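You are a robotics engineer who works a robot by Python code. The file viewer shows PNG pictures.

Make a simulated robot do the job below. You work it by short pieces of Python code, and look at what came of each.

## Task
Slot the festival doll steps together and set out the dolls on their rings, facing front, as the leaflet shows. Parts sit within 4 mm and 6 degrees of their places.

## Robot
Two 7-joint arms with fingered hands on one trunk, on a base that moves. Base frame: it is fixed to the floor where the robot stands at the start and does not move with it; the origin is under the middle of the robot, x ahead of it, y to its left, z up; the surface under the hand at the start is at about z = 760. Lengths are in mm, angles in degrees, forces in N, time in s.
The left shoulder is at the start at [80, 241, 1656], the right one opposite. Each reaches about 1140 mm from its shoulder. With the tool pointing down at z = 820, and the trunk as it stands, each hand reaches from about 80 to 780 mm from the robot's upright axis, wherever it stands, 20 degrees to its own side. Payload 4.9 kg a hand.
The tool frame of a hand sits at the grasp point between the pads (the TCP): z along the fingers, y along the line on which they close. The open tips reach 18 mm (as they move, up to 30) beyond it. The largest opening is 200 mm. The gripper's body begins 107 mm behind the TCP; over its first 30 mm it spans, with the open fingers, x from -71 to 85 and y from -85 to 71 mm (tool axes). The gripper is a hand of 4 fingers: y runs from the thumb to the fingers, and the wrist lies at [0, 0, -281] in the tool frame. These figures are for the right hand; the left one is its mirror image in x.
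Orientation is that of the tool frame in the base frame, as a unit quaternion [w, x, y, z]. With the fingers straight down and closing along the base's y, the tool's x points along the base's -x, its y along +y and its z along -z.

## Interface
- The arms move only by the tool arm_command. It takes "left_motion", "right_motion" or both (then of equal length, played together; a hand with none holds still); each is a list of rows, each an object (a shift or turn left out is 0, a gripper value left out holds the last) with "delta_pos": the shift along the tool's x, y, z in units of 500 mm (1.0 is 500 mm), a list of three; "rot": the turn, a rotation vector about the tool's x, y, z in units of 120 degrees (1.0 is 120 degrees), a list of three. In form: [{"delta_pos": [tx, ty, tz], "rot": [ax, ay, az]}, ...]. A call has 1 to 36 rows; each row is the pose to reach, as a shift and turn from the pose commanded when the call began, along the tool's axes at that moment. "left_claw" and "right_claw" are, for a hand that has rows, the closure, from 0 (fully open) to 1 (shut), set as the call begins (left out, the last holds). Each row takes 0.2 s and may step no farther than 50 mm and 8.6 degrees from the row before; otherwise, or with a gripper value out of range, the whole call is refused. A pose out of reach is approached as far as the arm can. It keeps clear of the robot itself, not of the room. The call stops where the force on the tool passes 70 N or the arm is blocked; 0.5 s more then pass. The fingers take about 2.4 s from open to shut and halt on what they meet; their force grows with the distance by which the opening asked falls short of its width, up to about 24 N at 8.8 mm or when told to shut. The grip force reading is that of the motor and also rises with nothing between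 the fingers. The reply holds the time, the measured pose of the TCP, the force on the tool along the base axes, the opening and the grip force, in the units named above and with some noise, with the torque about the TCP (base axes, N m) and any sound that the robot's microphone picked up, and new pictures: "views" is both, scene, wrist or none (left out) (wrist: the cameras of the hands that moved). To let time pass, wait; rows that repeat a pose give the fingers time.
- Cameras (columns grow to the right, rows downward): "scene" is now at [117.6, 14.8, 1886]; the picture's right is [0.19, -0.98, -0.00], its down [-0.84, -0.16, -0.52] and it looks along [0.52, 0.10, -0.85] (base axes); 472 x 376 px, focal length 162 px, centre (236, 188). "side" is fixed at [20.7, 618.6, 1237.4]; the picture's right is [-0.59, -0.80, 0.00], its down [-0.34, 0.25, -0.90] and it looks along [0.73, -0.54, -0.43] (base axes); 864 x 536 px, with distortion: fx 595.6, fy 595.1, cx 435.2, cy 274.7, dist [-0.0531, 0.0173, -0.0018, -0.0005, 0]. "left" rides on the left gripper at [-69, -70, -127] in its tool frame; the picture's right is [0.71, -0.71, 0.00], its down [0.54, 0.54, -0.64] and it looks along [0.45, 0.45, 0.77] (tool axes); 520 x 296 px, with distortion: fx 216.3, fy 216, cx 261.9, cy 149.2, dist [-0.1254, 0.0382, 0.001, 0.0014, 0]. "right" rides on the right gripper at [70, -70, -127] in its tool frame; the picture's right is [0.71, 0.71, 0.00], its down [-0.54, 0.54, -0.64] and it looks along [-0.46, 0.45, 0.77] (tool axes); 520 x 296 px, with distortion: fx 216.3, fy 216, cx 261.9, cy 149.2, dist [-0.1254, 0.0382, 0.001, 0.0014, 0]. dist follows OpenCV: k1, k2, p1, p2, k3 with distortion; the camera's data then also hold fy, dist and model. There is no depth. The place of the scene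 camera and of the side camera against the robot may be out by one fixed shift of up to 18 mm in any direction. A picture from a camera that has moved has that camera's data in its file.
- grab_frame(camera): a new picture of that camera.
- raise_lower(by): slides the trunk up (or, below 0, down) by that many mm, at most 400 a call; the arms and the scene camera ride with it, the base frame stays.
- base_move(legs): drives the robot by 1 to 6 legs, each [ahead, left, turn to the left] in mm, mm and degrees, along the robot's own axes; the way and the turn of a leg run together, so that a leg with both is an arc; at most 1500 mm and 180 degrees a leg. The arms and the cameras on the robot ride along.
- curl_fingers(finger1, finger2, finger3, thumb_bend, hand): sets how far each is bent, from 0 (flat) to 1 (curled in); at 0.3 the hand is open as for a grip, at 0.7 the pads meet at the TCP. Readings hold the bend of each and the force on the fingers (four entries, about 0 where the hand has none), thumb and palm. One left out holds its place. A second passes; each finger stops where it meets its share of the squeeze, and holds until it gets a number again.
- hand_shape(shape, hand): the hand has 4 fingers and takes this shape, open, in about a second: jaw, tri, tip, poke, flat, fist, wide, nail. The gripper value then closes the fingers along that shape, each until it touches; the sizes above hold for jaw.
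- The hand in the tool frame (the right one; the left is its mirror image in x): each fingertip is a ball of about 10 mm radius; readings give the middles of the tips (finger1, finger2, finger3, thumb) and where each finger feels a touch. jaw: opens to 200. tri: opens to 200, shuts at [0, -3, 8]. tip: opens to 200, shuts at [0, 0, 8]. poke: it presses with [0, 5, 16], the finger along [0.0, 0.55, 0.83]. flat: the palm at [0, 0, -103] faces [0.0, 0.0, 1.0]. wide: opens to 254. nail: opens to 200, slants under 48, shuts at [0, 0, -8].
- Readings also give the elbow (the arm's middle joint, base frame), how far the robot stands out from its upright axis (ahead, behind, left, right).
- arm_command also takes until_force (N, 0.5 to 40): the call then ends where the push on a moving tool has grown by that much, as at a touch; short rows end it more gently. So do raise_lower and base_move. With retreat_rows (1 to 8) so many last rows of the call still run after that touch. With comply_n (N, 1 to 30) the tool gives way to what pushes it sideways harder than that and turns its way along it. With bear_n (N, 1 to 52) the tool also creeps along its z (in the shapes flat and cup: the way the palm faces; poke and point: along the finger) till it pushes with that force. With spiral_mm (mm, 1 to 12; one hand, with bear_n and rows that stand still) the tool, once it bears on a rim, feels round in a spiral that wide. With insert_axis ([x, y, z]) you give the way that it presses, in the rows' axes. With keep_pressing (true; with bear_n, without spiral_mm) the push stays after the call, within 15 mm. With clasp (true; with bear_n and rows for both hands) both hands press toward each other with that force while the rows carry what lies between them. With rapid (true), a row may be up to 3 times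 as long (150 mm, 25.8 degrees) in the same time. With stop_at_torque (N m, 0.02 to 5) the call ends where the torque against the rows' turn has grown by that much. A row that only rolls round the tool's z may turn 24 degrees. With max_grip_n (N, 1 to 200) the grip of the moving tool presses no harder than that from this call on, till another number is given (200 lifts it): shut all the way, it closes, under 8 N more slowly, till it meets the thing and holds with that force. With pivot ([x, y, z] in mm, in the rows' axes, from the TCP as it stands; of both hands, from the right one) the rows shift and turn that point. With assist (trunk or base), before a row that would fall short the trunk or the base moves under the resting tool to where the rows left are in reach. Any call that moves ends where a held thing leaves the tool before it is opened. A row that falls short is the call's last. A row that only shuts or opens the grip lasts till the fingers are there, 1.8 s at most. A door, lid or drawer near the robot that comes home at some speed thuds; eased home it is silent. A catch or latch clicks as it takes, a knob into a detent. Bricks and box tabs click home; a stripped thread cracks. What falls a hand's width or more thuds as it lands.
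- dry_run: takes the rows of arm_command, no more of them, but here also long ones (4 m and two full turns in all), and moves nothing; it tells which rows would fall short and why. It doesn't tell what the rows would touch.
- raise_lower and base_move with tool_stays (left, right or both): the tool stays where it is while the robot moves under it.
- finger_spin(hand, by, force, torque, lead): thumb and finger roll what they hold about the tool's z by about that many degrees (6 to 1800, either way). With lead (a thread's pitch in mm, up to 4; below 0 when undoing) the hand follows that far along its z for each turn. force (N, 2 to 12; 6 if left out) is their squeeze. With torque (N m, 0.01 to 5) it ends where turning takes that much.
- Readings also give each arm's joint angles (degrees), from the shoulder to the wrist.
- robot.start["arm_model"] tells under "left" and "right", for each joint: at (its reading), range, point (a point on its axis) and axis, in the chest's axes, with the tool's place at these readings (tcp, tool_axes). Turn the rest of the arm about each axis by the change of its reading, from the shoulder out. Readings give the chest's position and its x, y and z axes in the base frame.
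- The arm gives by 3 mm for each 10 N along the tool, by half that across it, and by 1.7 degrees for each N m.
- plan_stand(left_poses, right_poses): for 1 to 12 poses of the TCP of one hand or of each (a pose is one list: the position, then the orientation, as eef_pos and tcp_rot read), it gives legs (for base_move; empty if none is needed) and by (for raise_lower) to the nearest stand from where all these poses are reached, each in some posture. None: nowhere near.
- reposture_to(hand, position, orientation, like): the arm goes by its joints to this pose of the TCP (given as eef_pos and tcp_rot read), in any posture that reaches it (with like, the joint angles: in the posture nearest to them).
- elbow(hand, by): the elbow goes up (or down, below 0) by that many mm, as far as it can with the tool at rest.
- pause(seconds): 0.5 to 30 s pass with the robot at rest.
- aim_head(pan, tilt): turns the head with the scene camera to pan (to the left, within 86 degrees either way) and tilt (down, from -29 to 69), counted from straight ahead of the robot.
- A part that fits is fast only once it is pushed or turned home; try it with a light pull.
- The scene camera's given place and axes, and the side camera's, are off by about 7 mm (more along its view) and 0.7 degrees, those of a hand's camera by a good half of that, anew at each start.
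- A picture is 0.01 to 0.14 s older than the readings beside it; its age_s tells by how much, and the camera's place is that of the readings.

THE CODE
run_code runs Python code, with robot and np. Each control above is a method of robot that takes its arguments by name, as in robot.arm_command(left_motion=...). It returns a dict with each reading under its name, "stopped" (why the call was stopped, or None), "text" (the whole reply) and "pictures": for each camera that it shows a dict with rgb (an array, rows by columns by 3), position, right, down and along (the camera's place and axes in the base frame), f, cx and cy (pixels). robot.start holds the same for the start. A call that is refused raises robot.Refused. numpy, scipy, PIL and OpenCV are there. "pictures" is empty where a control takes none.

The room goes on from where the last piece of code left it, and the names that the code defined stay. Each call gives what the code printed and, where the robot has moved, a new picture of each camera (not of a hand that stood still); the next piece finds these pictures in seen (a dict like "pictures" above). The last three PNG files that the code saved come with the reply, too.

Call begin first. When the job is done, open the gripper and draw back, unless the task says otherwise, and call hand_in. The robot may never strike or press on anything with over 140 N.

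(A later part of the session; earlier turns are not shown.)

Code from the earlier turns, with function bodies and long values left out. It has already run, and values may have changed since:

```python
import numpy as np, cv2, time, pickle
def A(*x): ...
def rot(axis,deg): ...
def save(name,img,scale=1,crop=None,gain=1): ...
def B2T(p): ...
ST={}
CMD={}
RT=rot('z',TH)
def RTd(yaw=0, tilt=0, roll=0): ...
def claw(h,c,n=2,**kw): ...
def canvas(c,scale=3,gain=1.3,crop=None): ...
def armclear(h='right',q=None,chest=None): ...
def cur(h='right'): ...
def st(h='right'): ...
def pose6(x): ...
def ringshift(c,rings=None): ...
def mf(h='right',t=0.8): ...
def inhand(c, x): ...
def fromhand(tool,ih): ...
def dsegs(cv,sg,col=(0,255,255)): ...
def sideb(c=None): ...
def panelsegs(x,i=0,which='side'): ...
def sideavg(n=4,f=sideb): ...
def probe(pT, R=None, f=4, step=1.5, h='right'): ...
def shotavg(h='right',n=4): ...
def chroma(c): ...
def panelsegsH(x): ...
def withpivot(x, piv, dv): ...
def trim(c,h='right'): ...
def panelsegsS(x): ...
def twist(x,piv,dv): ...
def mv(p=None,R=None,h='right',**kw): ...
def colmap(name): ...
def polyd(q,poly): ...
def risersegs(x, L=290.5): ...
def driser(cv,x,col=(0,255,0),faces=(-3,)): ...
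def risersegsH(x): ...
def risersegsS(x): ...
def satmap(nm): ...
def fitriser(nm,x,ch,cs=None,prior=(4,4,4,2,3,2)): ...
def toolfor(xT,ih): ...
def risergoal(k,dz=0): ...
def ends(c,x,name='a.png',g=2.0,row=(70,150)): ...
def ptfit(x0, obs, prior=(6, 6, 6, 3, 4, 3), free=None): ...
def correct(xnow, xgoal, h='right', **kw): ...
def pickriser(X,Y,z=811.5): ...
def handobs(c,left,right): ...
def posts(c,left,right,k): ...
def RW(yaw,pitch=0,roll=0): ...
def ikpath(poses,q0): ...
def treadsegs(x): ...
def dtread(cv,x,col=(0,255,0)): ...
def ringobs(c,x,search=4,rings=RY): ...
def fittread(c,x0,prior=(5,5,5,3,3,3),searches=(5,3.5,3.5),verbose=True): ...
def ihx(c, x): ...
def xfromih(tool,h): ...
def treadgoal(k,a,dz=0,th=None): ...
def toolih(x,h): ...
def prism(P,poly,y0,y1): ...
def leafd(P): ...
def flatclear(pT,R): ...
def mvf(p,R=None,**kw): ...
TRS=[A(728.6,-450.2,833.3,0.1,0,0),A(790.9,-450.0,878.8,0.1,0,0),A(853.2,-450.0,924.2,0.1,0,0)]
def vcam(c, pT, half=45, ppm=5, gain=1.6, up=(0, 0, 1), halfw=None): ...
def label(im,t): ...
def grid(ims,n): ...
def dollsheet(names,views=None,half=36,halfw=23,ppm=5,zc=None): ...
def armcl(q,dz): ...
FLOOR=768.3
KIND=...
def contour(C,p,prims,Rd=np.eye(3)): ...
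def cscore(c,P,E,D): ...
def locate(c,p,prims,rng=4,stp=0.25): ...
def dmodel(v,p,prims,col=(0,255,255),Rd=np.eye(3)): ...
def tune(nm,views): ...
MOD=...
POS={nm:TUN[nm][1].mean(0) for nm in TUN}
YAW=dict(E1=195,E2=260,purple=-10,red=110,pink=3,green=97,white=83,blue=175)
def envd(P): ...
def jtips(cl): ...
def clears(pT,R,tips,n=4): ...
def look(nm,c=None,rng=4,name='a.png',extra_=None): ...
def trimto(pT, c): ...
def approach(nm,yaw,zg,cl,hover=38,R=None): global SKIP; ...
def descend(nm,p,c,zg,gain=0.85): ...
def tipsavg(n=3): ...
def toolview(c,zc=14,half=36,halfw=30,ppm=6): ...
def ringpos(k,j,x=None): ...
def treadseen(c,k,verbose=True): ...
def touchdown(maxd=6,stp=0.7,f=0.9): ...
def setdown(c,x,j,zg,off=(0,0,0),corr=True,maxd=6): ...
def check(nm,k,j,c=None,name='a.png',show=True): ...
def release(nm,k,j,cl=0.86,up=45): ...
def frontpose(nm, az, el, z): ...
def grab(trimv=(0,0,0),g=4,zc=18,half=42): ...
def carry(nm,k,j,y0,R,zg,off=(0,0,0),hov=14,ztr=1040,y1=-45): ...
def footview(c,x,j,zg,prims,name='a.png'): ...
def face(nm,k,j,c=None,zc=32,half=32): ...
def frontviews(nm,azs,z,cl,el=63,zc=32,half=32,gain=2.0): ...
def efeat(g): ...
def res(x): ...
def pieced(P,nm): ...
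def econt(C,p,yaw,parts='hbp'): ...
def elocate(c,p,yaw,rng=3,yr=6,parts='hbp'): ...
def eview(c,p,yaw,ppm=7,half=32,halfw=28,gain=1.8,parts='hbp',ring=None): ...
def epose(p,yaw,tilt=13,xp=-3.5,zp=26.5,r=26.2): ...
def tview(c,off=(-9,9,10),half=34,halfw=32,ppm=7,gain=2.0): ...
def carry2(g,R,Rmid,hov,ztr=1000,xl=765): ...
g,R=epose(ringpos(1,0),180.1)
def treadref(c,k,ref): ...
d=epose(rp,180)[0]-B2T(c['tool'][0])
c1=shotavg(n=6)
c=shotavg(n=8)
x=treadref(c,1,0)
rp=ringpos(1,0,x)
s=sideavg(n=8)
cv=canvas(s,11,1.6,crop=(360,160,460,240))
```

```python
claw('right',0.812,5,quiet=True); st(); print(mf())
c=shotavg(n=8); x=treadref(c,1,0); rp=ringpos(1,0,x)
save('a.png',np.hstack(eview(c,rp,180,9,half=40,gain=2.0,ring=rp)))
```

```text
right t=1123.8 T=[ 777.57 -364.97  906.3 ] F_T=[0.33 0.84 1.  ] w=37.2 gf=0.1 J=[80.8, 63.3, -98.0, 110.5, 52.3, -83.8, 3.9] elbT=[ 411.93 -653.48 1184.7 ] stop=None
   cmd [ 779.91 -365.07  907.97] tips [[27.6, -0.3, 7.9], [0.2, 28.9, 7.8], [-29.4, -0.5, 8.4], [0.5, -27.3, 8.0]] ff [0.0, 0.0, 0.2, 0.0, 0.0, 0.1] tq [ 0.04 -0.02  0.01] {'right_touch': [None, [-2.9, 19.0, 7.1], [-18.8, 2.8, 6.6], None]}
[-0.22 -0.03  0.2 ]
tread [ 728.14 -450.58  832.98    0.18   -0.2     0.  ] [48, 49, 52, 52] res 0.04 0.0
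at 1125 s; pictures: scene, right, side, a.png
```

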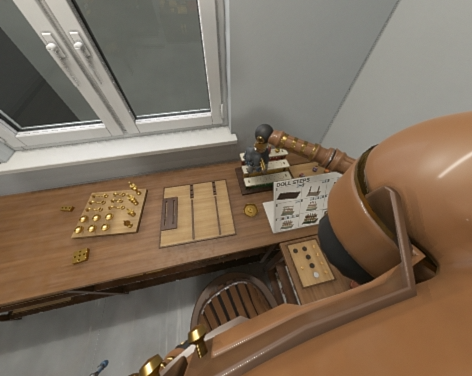

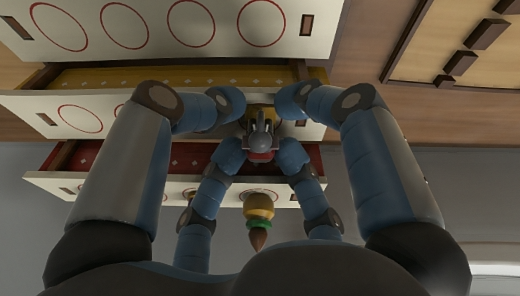

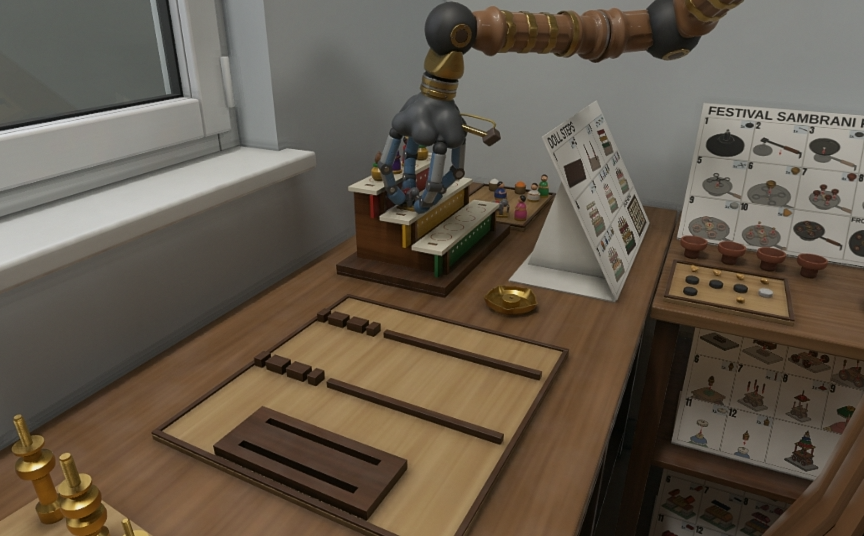

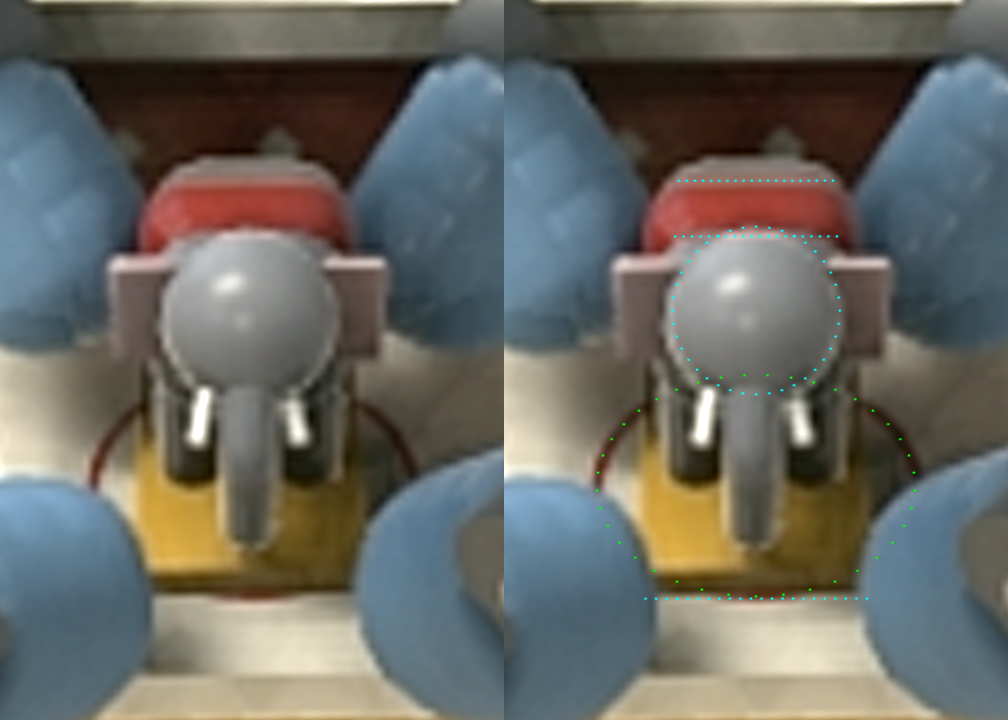

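```python
POS['E2']=ringpos(1,0); YAW['E2']=180
mv(cur()+A(-1.5,0,0),check=False,claw=0.785); claw('right',0.785,2,quiet=True); print(ST['right_fingertips'],ST['right_finger forces'],mf())
mv(cur()+A(-1,0,10),step=2.5,check=False); mv(cur()+A(-3,0,30),step=8,check=False); SKIP=set()
c=shotavg(n=8); x=treadref(c,1,0); rp=ringpos(1,0,x)
i1=np.hstack(eview(c,rp,180,8,half=36,gain=1.6,ring=rp))
mv(A(775,-380,1030),RTd(-45),step=15); mv(A(785,-380,1030),RTd(-135),step=15); claw('right',0.6,3,quiet=True)
mv(A(791,-385,1015),step=10)
c=shotavg(n=8); x=treadseen(c,1); rp=ringpos(1,0,x); p,y,s=elocate(c,rp,180); print('off',p-rp,y-x[3],s)
save('a.png',np.vstack([i1,np.hstack(eview(c,p,y,8,half=30,gain=1.4,ring=rp))]))
```

```text
[[30.8, -0.1, 8.2], [-0.7, 31.3, 8.2], [-30.5, -0.1, 9.5], [0.1, -30.8, 8.5]] [0.0, 0.0, 0.0, 0.1, 0.1, 0.1] [ 0.19  0.25 -0.2 ]
tread [ 729.02 -450.94  833.03    0.3    -0.31   -0.06] [40, 40, 42, 43] res 0.05 0.01
tread [ 791.16 -449.74  878.4     0.1     0.15   -0.21] [15, 60, 60, 52] res 0.06 0.02
off [1.25 1.   0.  ] 179.9003187021181 1.5955539
at 1137 s; pictures: scene, right, side, a.png
```

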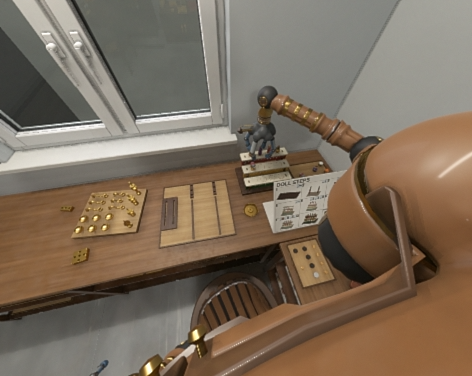

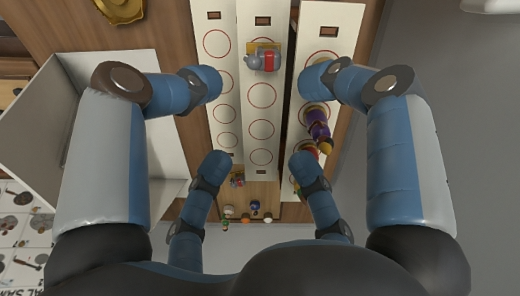

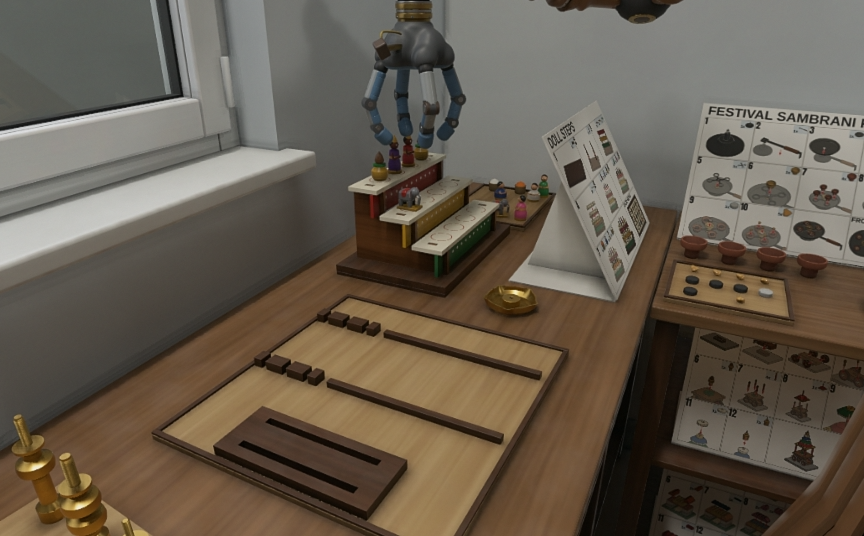

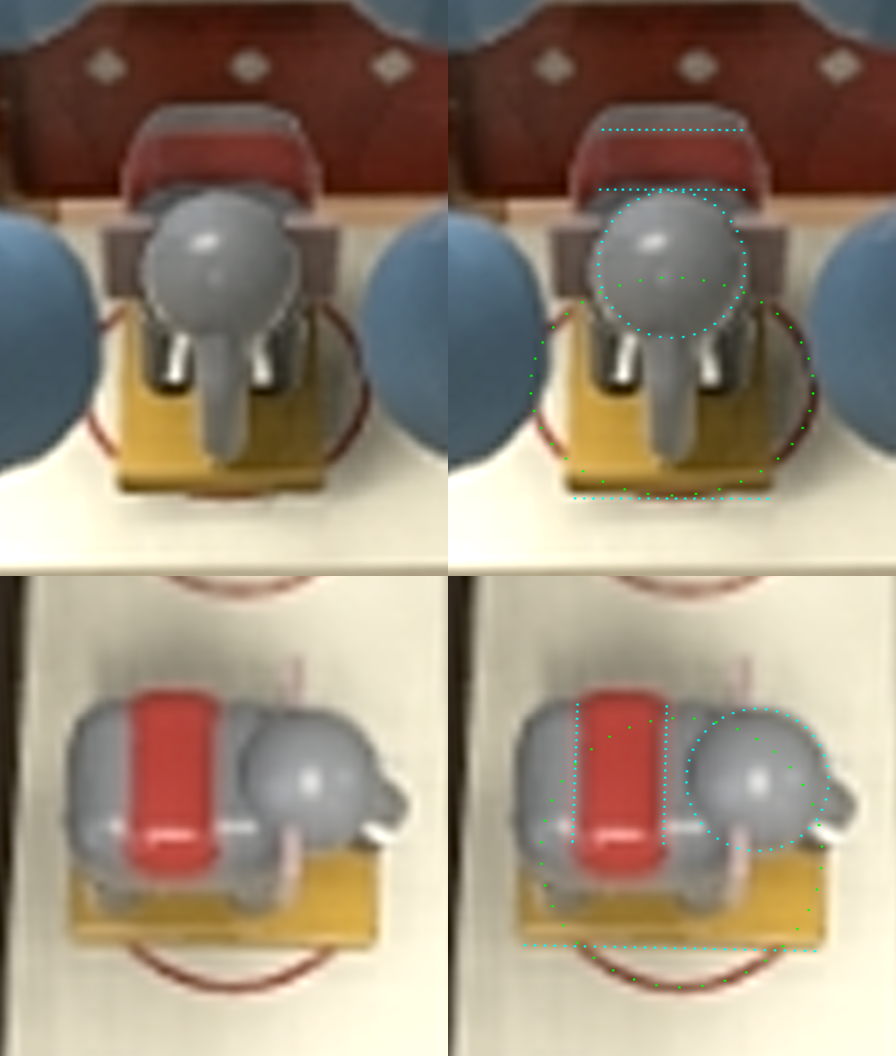

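```python
mv(A(770,-420,1040),step=20); claw('right',0.75,3,quiet=True); mv(A(740,-720,1010),RTd(-170),step=25); mv(A(700,-710,940),RTd(-222),step=20)
save('a.png',frontviews('pink',(-12,3,18),856,0.75,el=62,zc=28))
print(armclear())
```

```text
[ 681.16 -695.61  856.  ] [('pink', 25.8), ('E1', 32.4), ('leaf', 45.0), ('steps', 56.4)]
    [ 681.69 -696.02  768.3 ] 1.63
[ 681.14 -695.81  856.  ] [('pink', 25.8), ('E1', 32.5), ('steps', 49.9), ('leaf', 51.5)]
    [ 682.69 -696.52  768.3 ] 1.49
[ 681.18 -696.02  856.  ] [('pink', 25.8), ('E1', 29.0), ('leaf', 41.4), ('steps', 49.4)]
    [ 681.94 -695.52  768.3 ] 1.48
(62, 'leaf')
at 1151 s; pictures: scene, right, side, a.png
```

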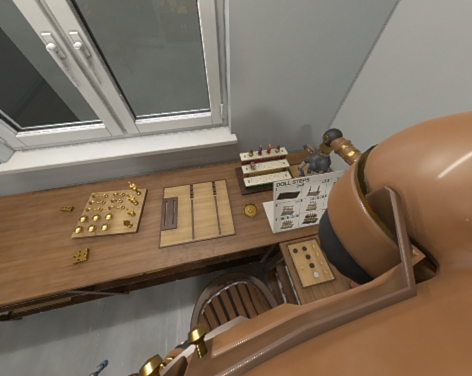

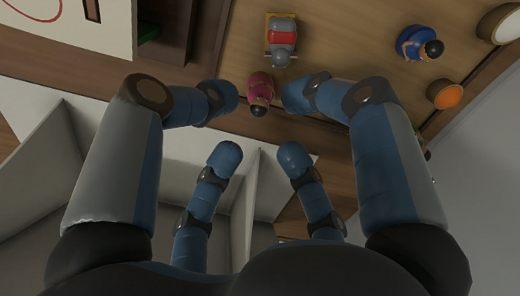

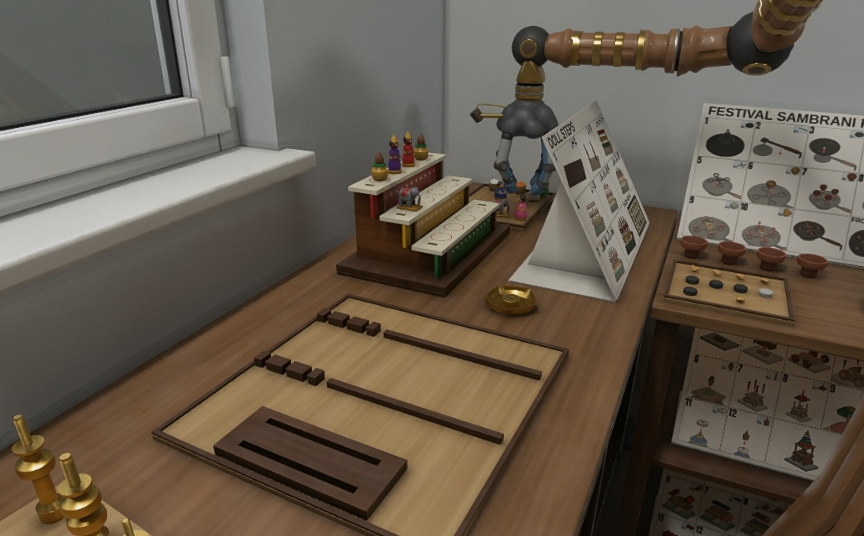

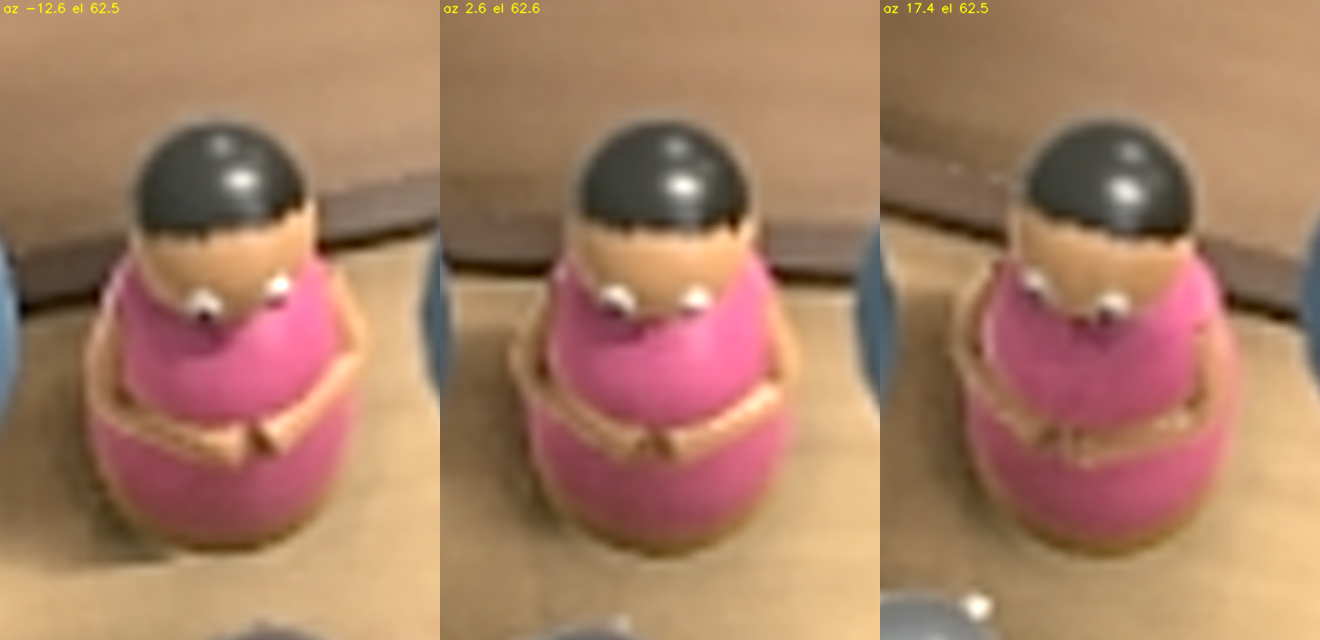

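```python
YAW['pink']=-0.3; POS['pink']=A(682,-696,FLOOR); SKIP={'pink'}; yw=YAW['pink']-225
print('pick',clears(POS['pink']+A(0,0,55.5),RTd(yw),jtips(0.86)))
for t in(0,5,8):
    R=RW(-45,-t); print(t,'place',clears(ringpos(1,1)+A(0,0,46.5)-B2T(R[:,2])*7.7,R,jtips(0.87)))
```

```text
pick [('E1', 10.9), ('table', 40.1), ('leaf', 52.5), ('steps', 54.3)]
0 place [('steps', 0.8), ('red', 1.4), ('K2', 6.6), ('E2', 15.9)]
5 place [('steps', 2.8), ('red', 5.7), ('K2', 12.2), ('E2', 15.1)]
8 place [('steps', 4.1), ('red', 8.7), ('E2', 14.6), ('K2', 15.5)]
at 1151 s; pictures: none, as the robot has not moved
```

```python
def hpose(p,yaw,zg,tilt=12,hy=-45):
    R=RT@rot('z',yaw-180)@RT.T@RW(hy,-tilt); return A(p)+A(0,0,zg)-B2T(R[:,2])*7.7,R
print('pick',clears(*hpose(POS['pink'],YAW['pink'],47.5),jtips(0.86)),'place',clears(*hpose(ringpos(1,1),180,46),jtips(0.87)))
g,R=hpose(POS['pink'],YAW['pink'],47.5)
claw('right',0.86,3,quiet=True); mv(g+A(0,0,40),R,step=10,astep=5,marg=4)
p,c=look('pink',name='b.png'); p=(p+POS['pink'])/2
p,c=descend('pink',p,c,47.5); print(armclear())
```

```text
pick [('E1', 8.6), ('table', 36.3), ('steps', 49.4), ('leaf', 61.3)] place [('steps', 5.4), ('red', 12.9), ('E2', 13.8), ('K2', 18.0)]
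pink at [ 682.5 -696.5  768.3] moved [ 0.5 -0.5  0. ] score 1.50 tool [ 682.78 -697.81  863.04]
probe free [ 683.94 -695.28  822.2 ] F [-0.24 -0.67  0.3 ] tq [ 0.04 -0.02 -0.01] []
pink at [ 682.5  -695.75  768.3 ] moved [0.25 0.5  0.  ] score 1.51 tool [ 684.29 -696.11  822.6 ]
piece - tips centre [-0.19  0.36  0.74] tips [[21.5, 0.2, 5.9], [-0.1, 22.1, 6.1], [-19.7, -0.3, 6.3], [-0.4, -21.2, 5.6]] [0.1, 0.1, 0.0, 0.0, 0.1, 0.1]
(41, 'leaf')
at 1160 s; pictures: scene, right, side, b.png, a.png
```

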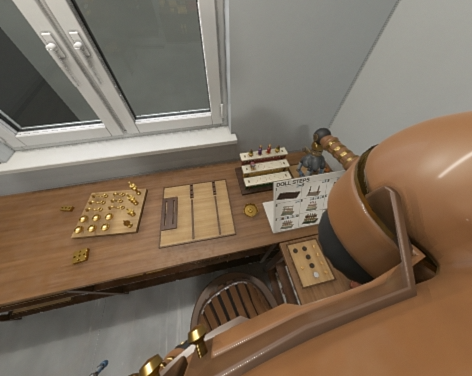

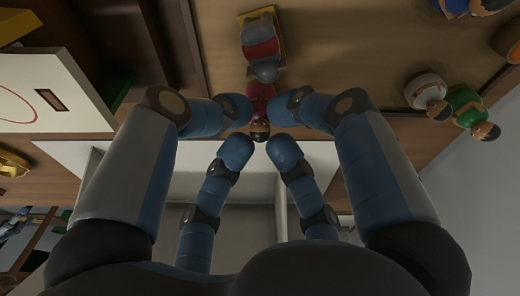

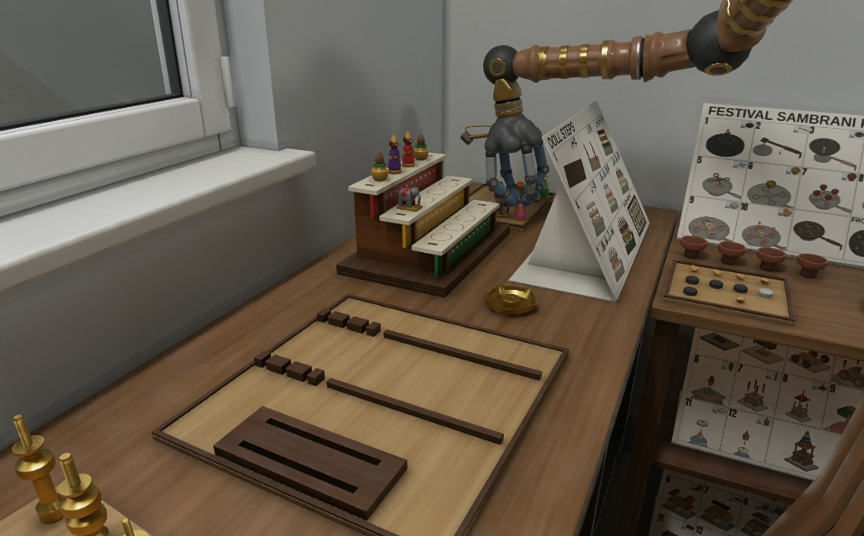

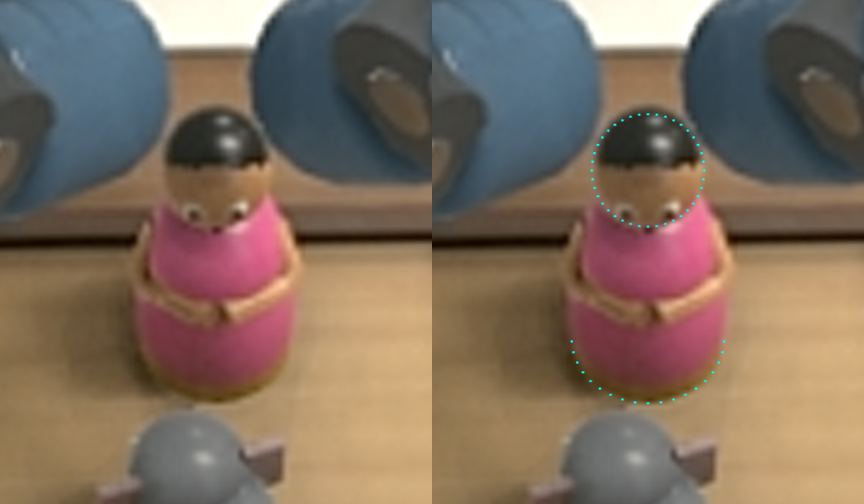

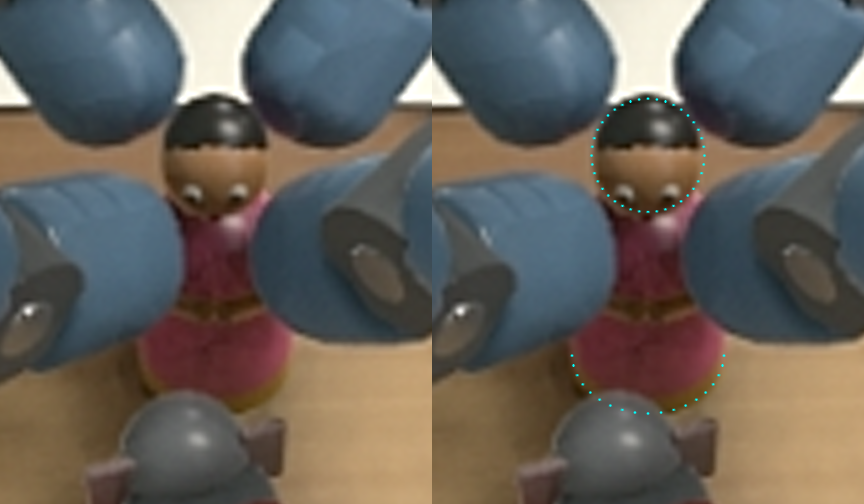

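```python
import inspect
p,c=look('pink',rng=3)
zt=grab()
print(cur())
```

```text
pink at [ 682.25 -695.5   768.3 ] moved [0.   0.75 0.  ] score 1.51 tool [ 684.35 -695.91  822.54]
right t=1164.0 T=[ 684.55 -694.35  822.  ] F_T=[ 0.1  0.4 -0.5] w=14.1 gf=4.3 J=[93.8, 59.1, -89.2, 77.7, 60.1, -96.3, 138.1] elbT=[ 331.1  -680.04 1160.5 ] stop=None
   cmd [ 684.51 -694.69  823.93] tips [[16.7, -0.4, 8.2], [-0.3, 16.4, 7.4], [-15.7, 0.1, 8.1], [0.0, -15.6, 8.8]] ff [2.9, 3.6, 3.2, 0.1, 3.4, 0.0] tq [-0.01 -0.02  0.01] {'right_touch': [[9.6, -0.2, 8.3], [0.2, 7.7, 8.1], [-7.9, 0.4, 7.5], [0.1, -8.0, 7.2]]}
probe free [ 685.39 -696.61  834.9 ] F [ 0.46  0.66 -0.2 ] tq [-0.01  0.02  0.  ] []
[[16.7, -0.4, 8.2], [-0.3, 16.4, 7.4], [-15.7, 0.1, 8.1], [0.0, -15.6, 8.8]] [2.9, 3.6, 3.3, 0.0, 3.5, 0.0] tool z at grip 822.7373390727245
[ 684.51 -694.69  835.93]
at 1167 s; pictures: scene, right, side, a.png
```

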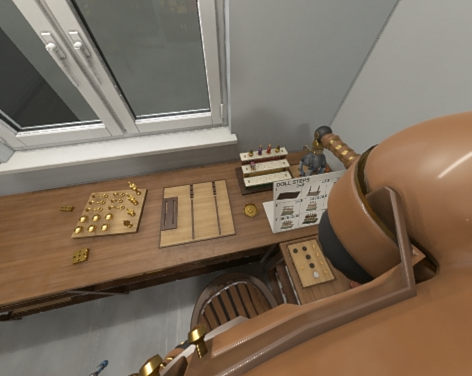

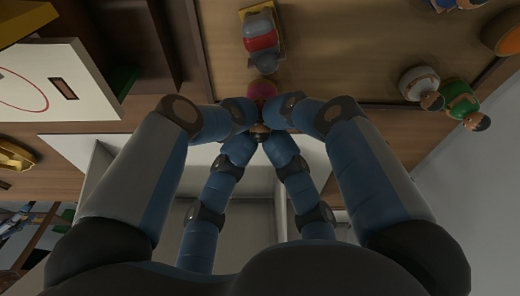

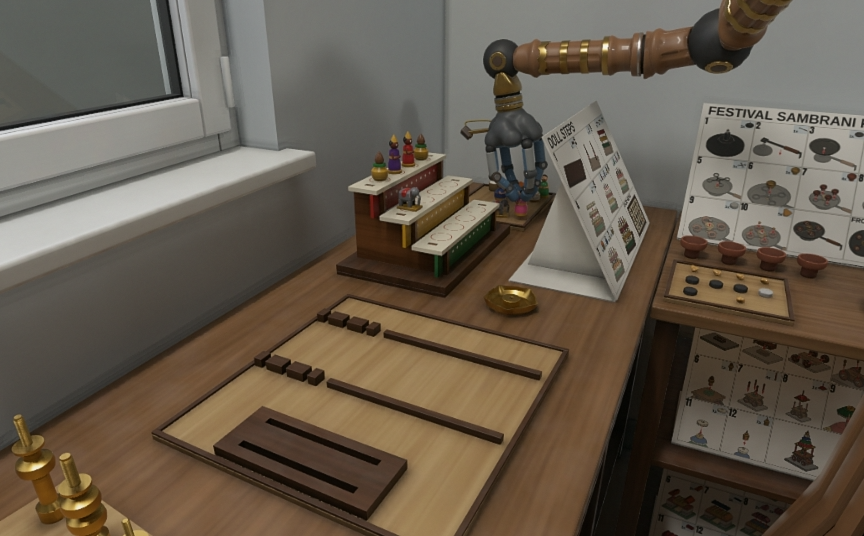

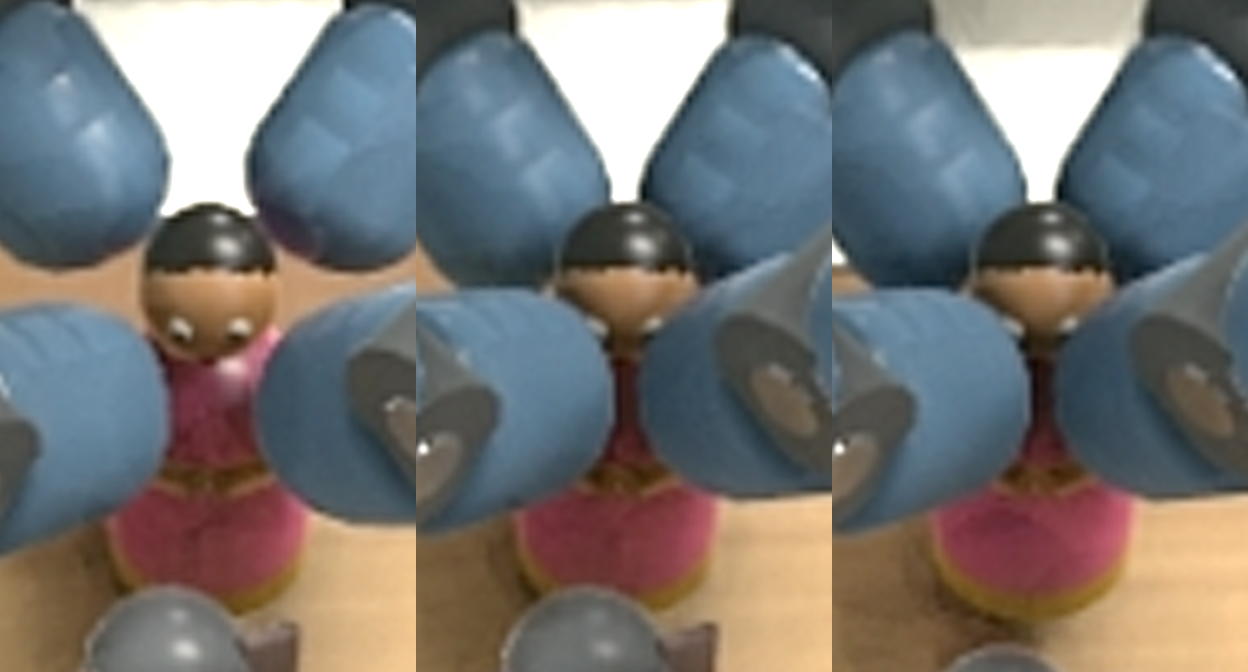

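```python
g,R=hpose(ringpos(1,1),180.1,47.5); Rmid=hpose(ringpos(1,1),90,47.5)[1]
print(g,clears(g,R,jtips(0.93)),clears(g,R,jtips(0.87)))
carry2(g,R,Rmid,12)
st()
c=shotavg(n=6); x=treadseen(c,1); print(x)
save('a.png',toolview(c,18,42,26,8),gain=1.2)
```

```text
[ 789.25 -421.85  933.83] [('steps', 8.7), ('E2', 16.1), ('red', 17.5), ('purple', 23.1)] [('steps', 5.9), ('red', 13.2), ('E2', 14.5), ('K2', 18.0)]
right t=1183.3 T=[ 788.21 -422.5   944.3 ] F_T=[ 0.17 -0.54 -0.3 ] w=14.6 gf=4.5 J=[83.0, 75.3, -100.8, 109.1, 63.8, -76.5, 2.2] elbT=[ 416.33 -692.06 1271.  ] stop=None
   cmd [ 789.25 -421.85  945.83] tips [[17.3, -1.5, 6.9], [-0.3, 16.4, 7.4], [-15.9, -0.8, 8.7], [0.3, -15.8, 8.5]] ff [3.1, 4.2, 3.3, 0.0, 4.1, 0.0] tq [0.04 0.   0.01] {'right_touch': [[9.1, 0.7, 7.2], [0.1, 9.5, 8.0], [-8.4, 0.5, 8.6], [-0.6, -7.9, 7.5]]}
tread [ 790.77 -450.46  878.56    0.07   -0.32    0.03] [23, 37, 60, 55] res 0.05 0.0
[ 790.77 -450.46  878.56    0.07   -0.32    0.03]
at 1184 s; pictures: scene, right, side, a.png
```

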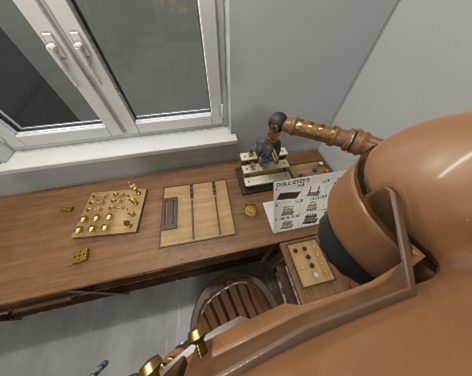

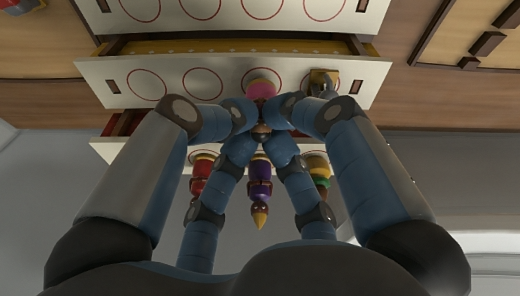

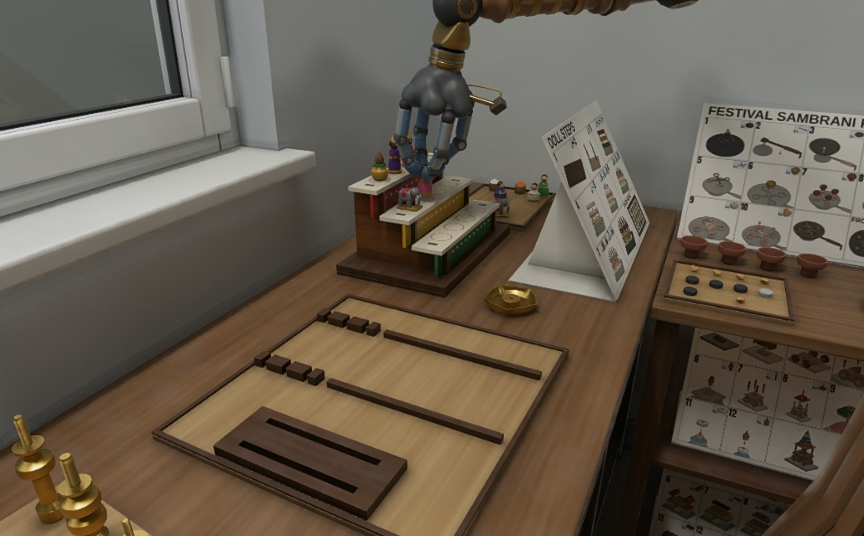

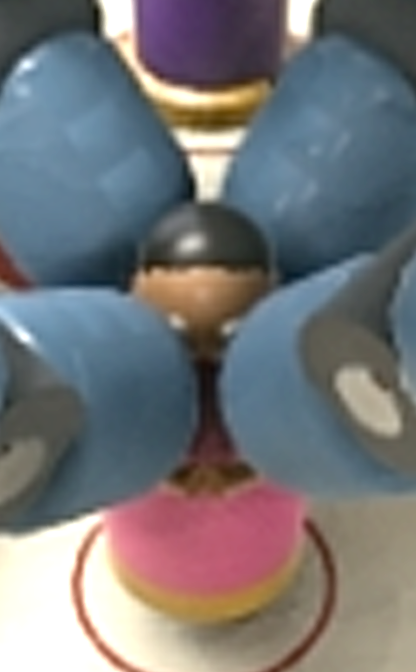

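```python
print(MOD[KIND['pink']])
tp=B2T(c['tool'][0]); print(tp)
zg=zt-FLOOR
off=footview(c,x,1,zg,MOD[KIND['pink']][:2])
```

```text
[('n', -0.5, 14.0, 85), ('s', 47.5, 8.6)]
[ 788.41 -422.97  944.53]
foot - ring [ 0.   -0.25 11.52] foot - tool [  2.32   0.41 -54.44] score 1.24
at 1184 s; pictures: a.png
```

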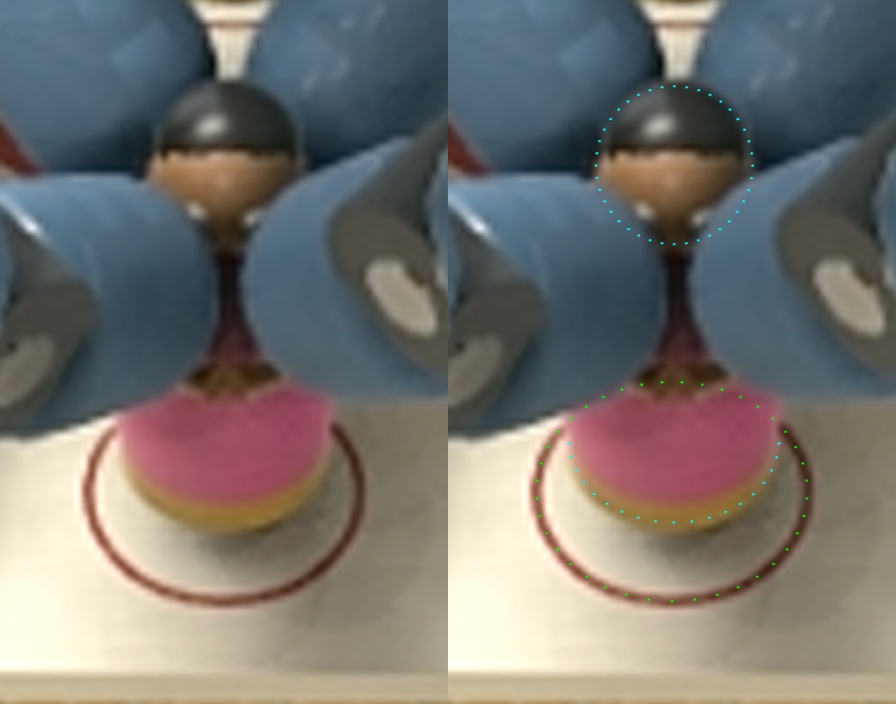

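```python
mv(cur()+A(0.4,0.2,0),check=False)
probe(cur()-A(0,0,9),f=3.5,step=1.5)
touchdown(7)
c=shotavg(n=6); x=treadseen(c,1)
off=footview(c,x,1,zg,MOD[KIND['pink']][:2]); st()
```

```text
probe free [ 788.98 -422.34  935.9 ] F [-0.08  0.27 -0.9 ] tq [-0.01 -0.03  0.  ] []
touch after 4.2 [np.float64(0.1), np.float64(-0.1), np.float64(0.2), np.float64(-0.4), np.float64(-0.0), np.float64(2.2)] [-0.43  0.77  2.15]
tread [ 791.17 -449.89  878.06    0.13   -0.09   -0.05] [14, 32, 44, 51] res 0.06 -0.01
foot - ring [ 3.    1.25 -0.83] foot - tool [  5.06   1.32 -54.44] score 1.25
right t=1193.5 T=[ 789.26 -421.81  931.8 ] F_T=[-0.36 -0.04  1.8 ] w=14.7 gf=3.3 J=[82.9, 74.4, -101.5, 108.4, 62.7, -75.9, 2.0] elbT=[ 414.42 -691.39 1260.5 ] stop=None
   cmd [ 789.65 -421.65  932.63] tips [[17.4, 0.3, 7.1], [-0.3, 16.4, 7.4], [-14.5, 0.2, 8.2], [0.3, -15.8, 8.5]] ff [4.0, 4.5, 4.7, 0.0, 3.8, 0.0] tq [-0.01 -0.03  0.04] {'right_touch': [[9.2, 0.3, 7.2], [0.3, 8.8, 8.5], [-7.9, 0.5, 8.6], [-0.2, -8.6, 7.1]]}
at 1193 s; pictures: scene, right, side, a.png
```

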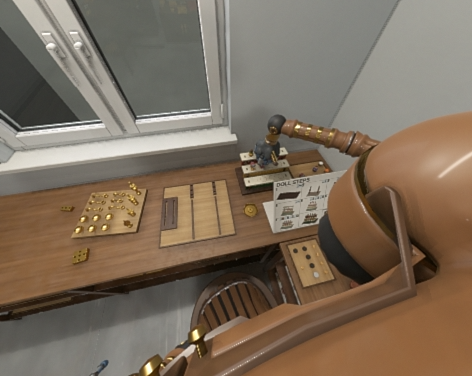

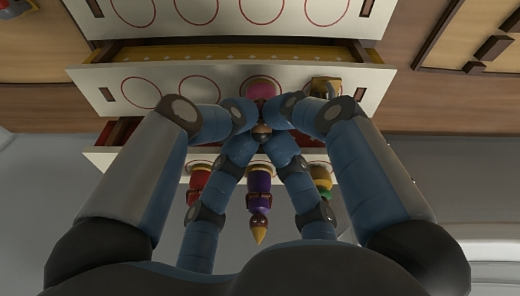

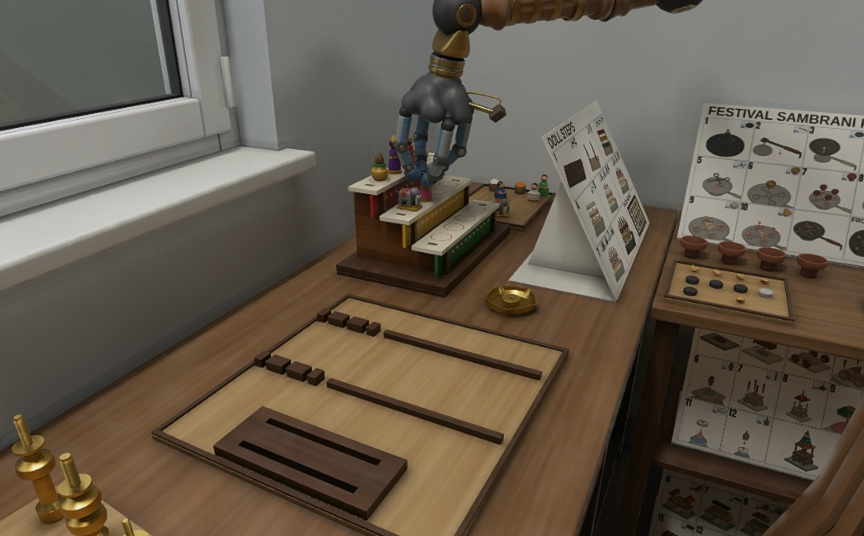

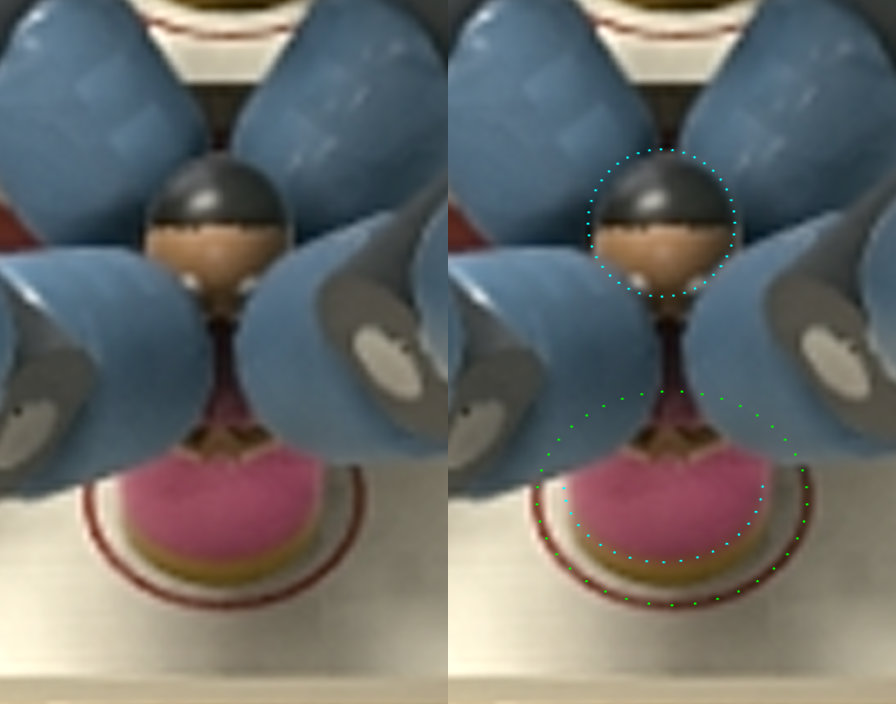

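```python
release('pink',1,1,cl=0.87,up=45); SKIP=set()
c=shotavg(n=8)
im1=check('pink',1,1,c,show=False); im2=face('pink',1,1,c)
save('a.png',im1); save('b.png',im2)
```

```text
pink off ring [-2.   0.5] score 1.59 az -180 el 55
pink off [-2.   0.5] cam az rel. tread 180.4 el 53.8
at 1198 s; pictures: scene, right, side, a.png, b.png
```

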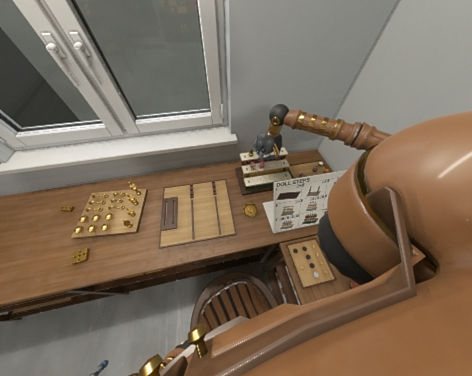

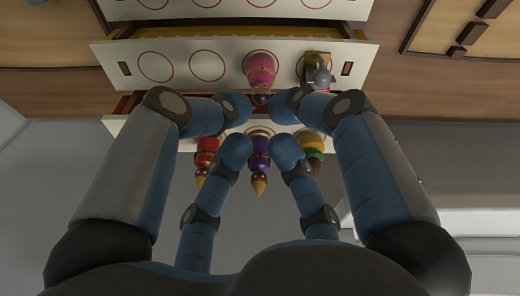

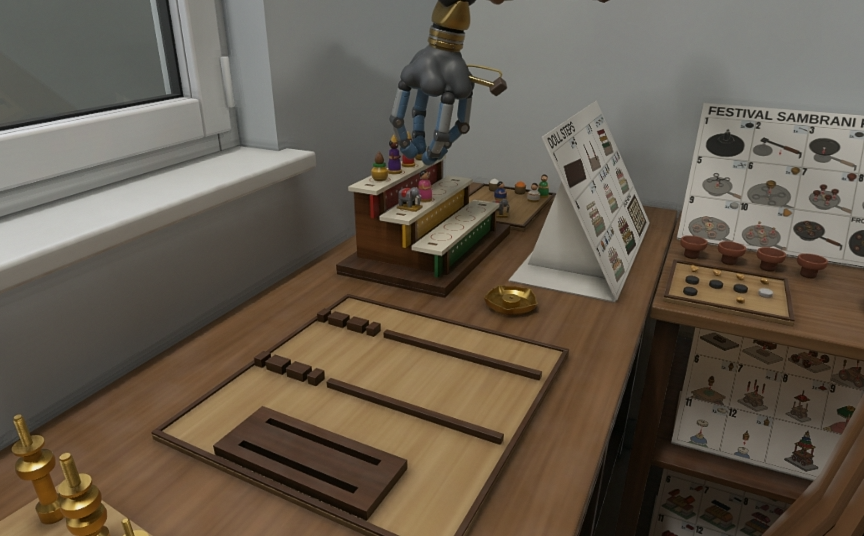

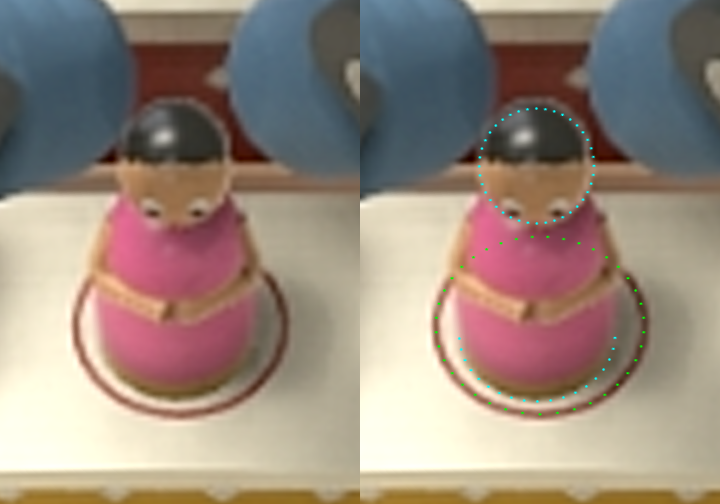

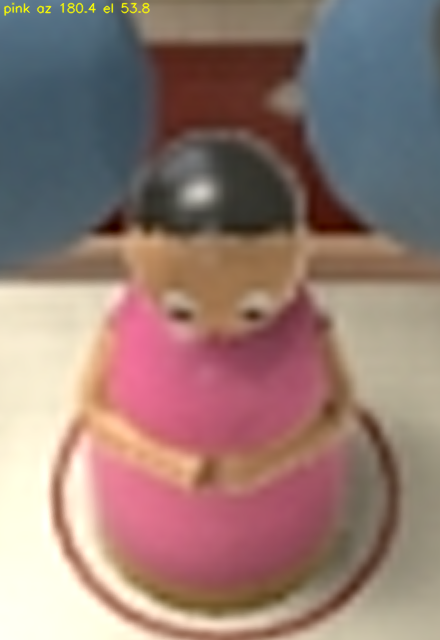

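```python
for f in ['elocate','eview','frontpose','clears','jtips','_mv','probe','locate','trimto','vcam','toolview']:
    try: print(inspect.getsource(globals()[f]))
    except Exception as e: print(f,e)
POS['pink']=POS['pink']+A(-2,0.5,0)
SKIP={'E1'}
g,R=epose(POS['E1'],YAW['E1']); print(g,clears(g,R,jtips(0.73)),armclear(g,R) if 0 else '')
g2,R2=epose(ringpos(1,3),180); print(g2,clears(g2+A(3.5,0,0),R2,jtips(0.81)))
```

```text
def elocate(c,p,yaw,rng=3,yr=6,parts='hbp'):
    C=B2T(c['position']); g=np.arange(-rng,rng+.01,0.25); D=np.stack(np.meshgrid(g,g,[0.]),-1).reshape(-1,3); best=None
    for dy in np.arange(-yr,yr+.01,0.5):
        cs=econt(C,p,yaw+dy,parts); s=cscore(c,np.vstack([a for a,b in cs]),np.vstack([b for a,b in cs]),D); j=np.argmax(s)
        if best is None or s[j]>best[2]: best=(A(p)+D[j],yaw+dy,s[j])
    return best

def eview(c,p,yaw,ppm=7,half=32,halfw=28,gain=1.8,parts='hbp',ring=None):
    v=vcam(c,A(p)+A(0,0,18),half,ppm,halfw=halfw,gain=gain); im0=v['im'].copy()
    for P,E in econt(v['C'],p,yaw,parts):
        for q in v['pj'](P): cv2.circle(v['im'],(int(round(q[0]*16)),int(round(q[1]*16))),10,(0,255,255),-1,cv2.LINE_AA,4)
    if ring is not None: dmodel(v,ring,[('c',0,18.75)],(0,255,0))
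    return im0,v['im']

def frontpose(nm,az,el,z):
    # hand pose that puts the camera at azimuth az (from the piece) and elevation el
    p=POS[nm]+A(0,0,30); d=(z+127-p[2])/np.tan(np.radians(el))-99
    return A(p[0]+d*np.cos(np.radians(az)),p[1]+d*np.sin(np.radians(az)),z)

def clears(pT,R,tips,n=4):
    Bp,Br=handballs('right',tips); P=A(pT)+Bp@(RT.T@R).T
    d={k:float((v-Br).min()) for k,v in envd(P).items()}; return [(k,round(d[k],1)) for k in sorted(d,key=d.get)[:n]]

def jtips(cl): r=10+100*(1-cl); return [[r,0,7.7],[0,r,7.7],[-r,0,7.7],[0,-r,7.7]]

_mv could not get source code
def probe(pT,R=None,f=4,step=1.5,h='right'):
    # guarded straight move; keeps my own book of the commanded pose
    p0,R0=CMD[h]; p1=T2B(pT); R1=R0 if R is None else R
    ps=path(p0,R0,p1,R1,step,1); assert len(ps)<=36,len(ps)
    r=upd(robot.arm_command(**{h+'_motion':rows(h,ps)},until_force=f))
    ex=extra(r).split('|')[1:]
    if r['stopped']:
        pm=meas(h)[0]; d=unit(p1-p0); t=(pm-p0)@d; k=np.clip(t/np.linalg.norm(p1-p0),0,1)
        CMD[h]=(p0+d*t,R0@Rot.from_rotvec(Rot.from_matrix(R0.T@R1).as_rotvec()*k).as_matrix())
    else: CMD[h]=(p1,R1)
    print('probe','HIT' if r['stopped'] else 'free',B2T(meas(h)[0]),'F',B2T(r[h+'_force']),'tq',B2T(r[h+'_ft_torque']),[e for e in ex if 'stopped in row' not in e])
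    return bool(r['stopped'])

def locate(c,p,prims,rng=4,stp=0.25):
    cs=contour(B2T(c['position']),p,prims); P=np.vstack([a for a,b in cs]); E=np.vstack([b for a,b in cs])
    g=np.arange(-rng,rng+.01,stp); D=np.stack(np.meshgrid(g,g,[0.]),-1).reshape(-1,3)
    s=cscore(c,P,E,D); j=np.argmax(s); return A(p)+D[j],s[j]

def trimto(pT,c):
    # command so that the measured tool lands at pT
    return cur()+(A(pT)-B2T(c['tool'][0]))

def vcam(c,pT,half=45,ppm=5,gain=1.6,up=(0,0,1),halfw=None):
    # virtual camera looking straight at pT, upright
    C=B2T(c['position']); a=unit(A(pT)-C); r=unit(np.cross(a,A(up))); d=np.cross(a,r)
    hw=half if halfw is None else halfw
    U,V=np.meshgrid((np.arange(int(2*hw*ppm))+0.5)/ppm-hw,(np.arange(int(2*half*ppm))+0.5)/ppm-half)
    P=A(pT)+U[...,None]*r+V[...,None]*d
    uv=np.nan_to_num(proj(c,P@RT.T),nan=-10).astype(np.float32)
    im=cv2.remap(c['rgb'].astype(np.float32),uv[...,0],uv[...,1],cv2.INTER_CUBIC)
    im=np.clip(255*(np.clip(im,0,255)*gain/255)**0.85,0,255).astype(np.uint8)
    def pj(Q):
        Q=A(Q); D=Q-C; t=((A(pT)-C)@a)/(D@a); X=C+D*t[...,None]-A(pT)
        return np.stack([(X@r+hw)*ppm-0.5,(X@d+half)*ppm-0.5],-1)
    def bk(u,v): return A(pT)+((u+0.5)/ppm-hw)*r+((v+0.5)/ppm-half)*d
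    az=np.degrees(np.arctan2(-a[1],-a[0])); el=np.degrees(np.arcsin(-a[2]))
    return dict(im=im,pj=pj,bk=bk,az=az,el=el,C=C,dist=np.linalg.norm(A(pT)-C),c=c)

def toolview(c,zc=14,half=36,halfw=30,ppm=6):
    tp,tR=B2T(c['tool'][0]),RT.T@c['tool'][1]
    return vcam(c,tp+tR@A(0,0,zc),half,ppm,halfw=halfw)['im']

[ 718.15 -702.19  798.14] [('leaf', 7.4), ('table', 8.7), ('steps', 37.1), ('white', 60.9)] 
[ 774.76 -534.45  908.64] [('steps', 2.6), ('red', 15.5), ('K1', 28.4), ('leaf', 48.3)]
at 1198 s; pictures: none, as the robot has not moved
```

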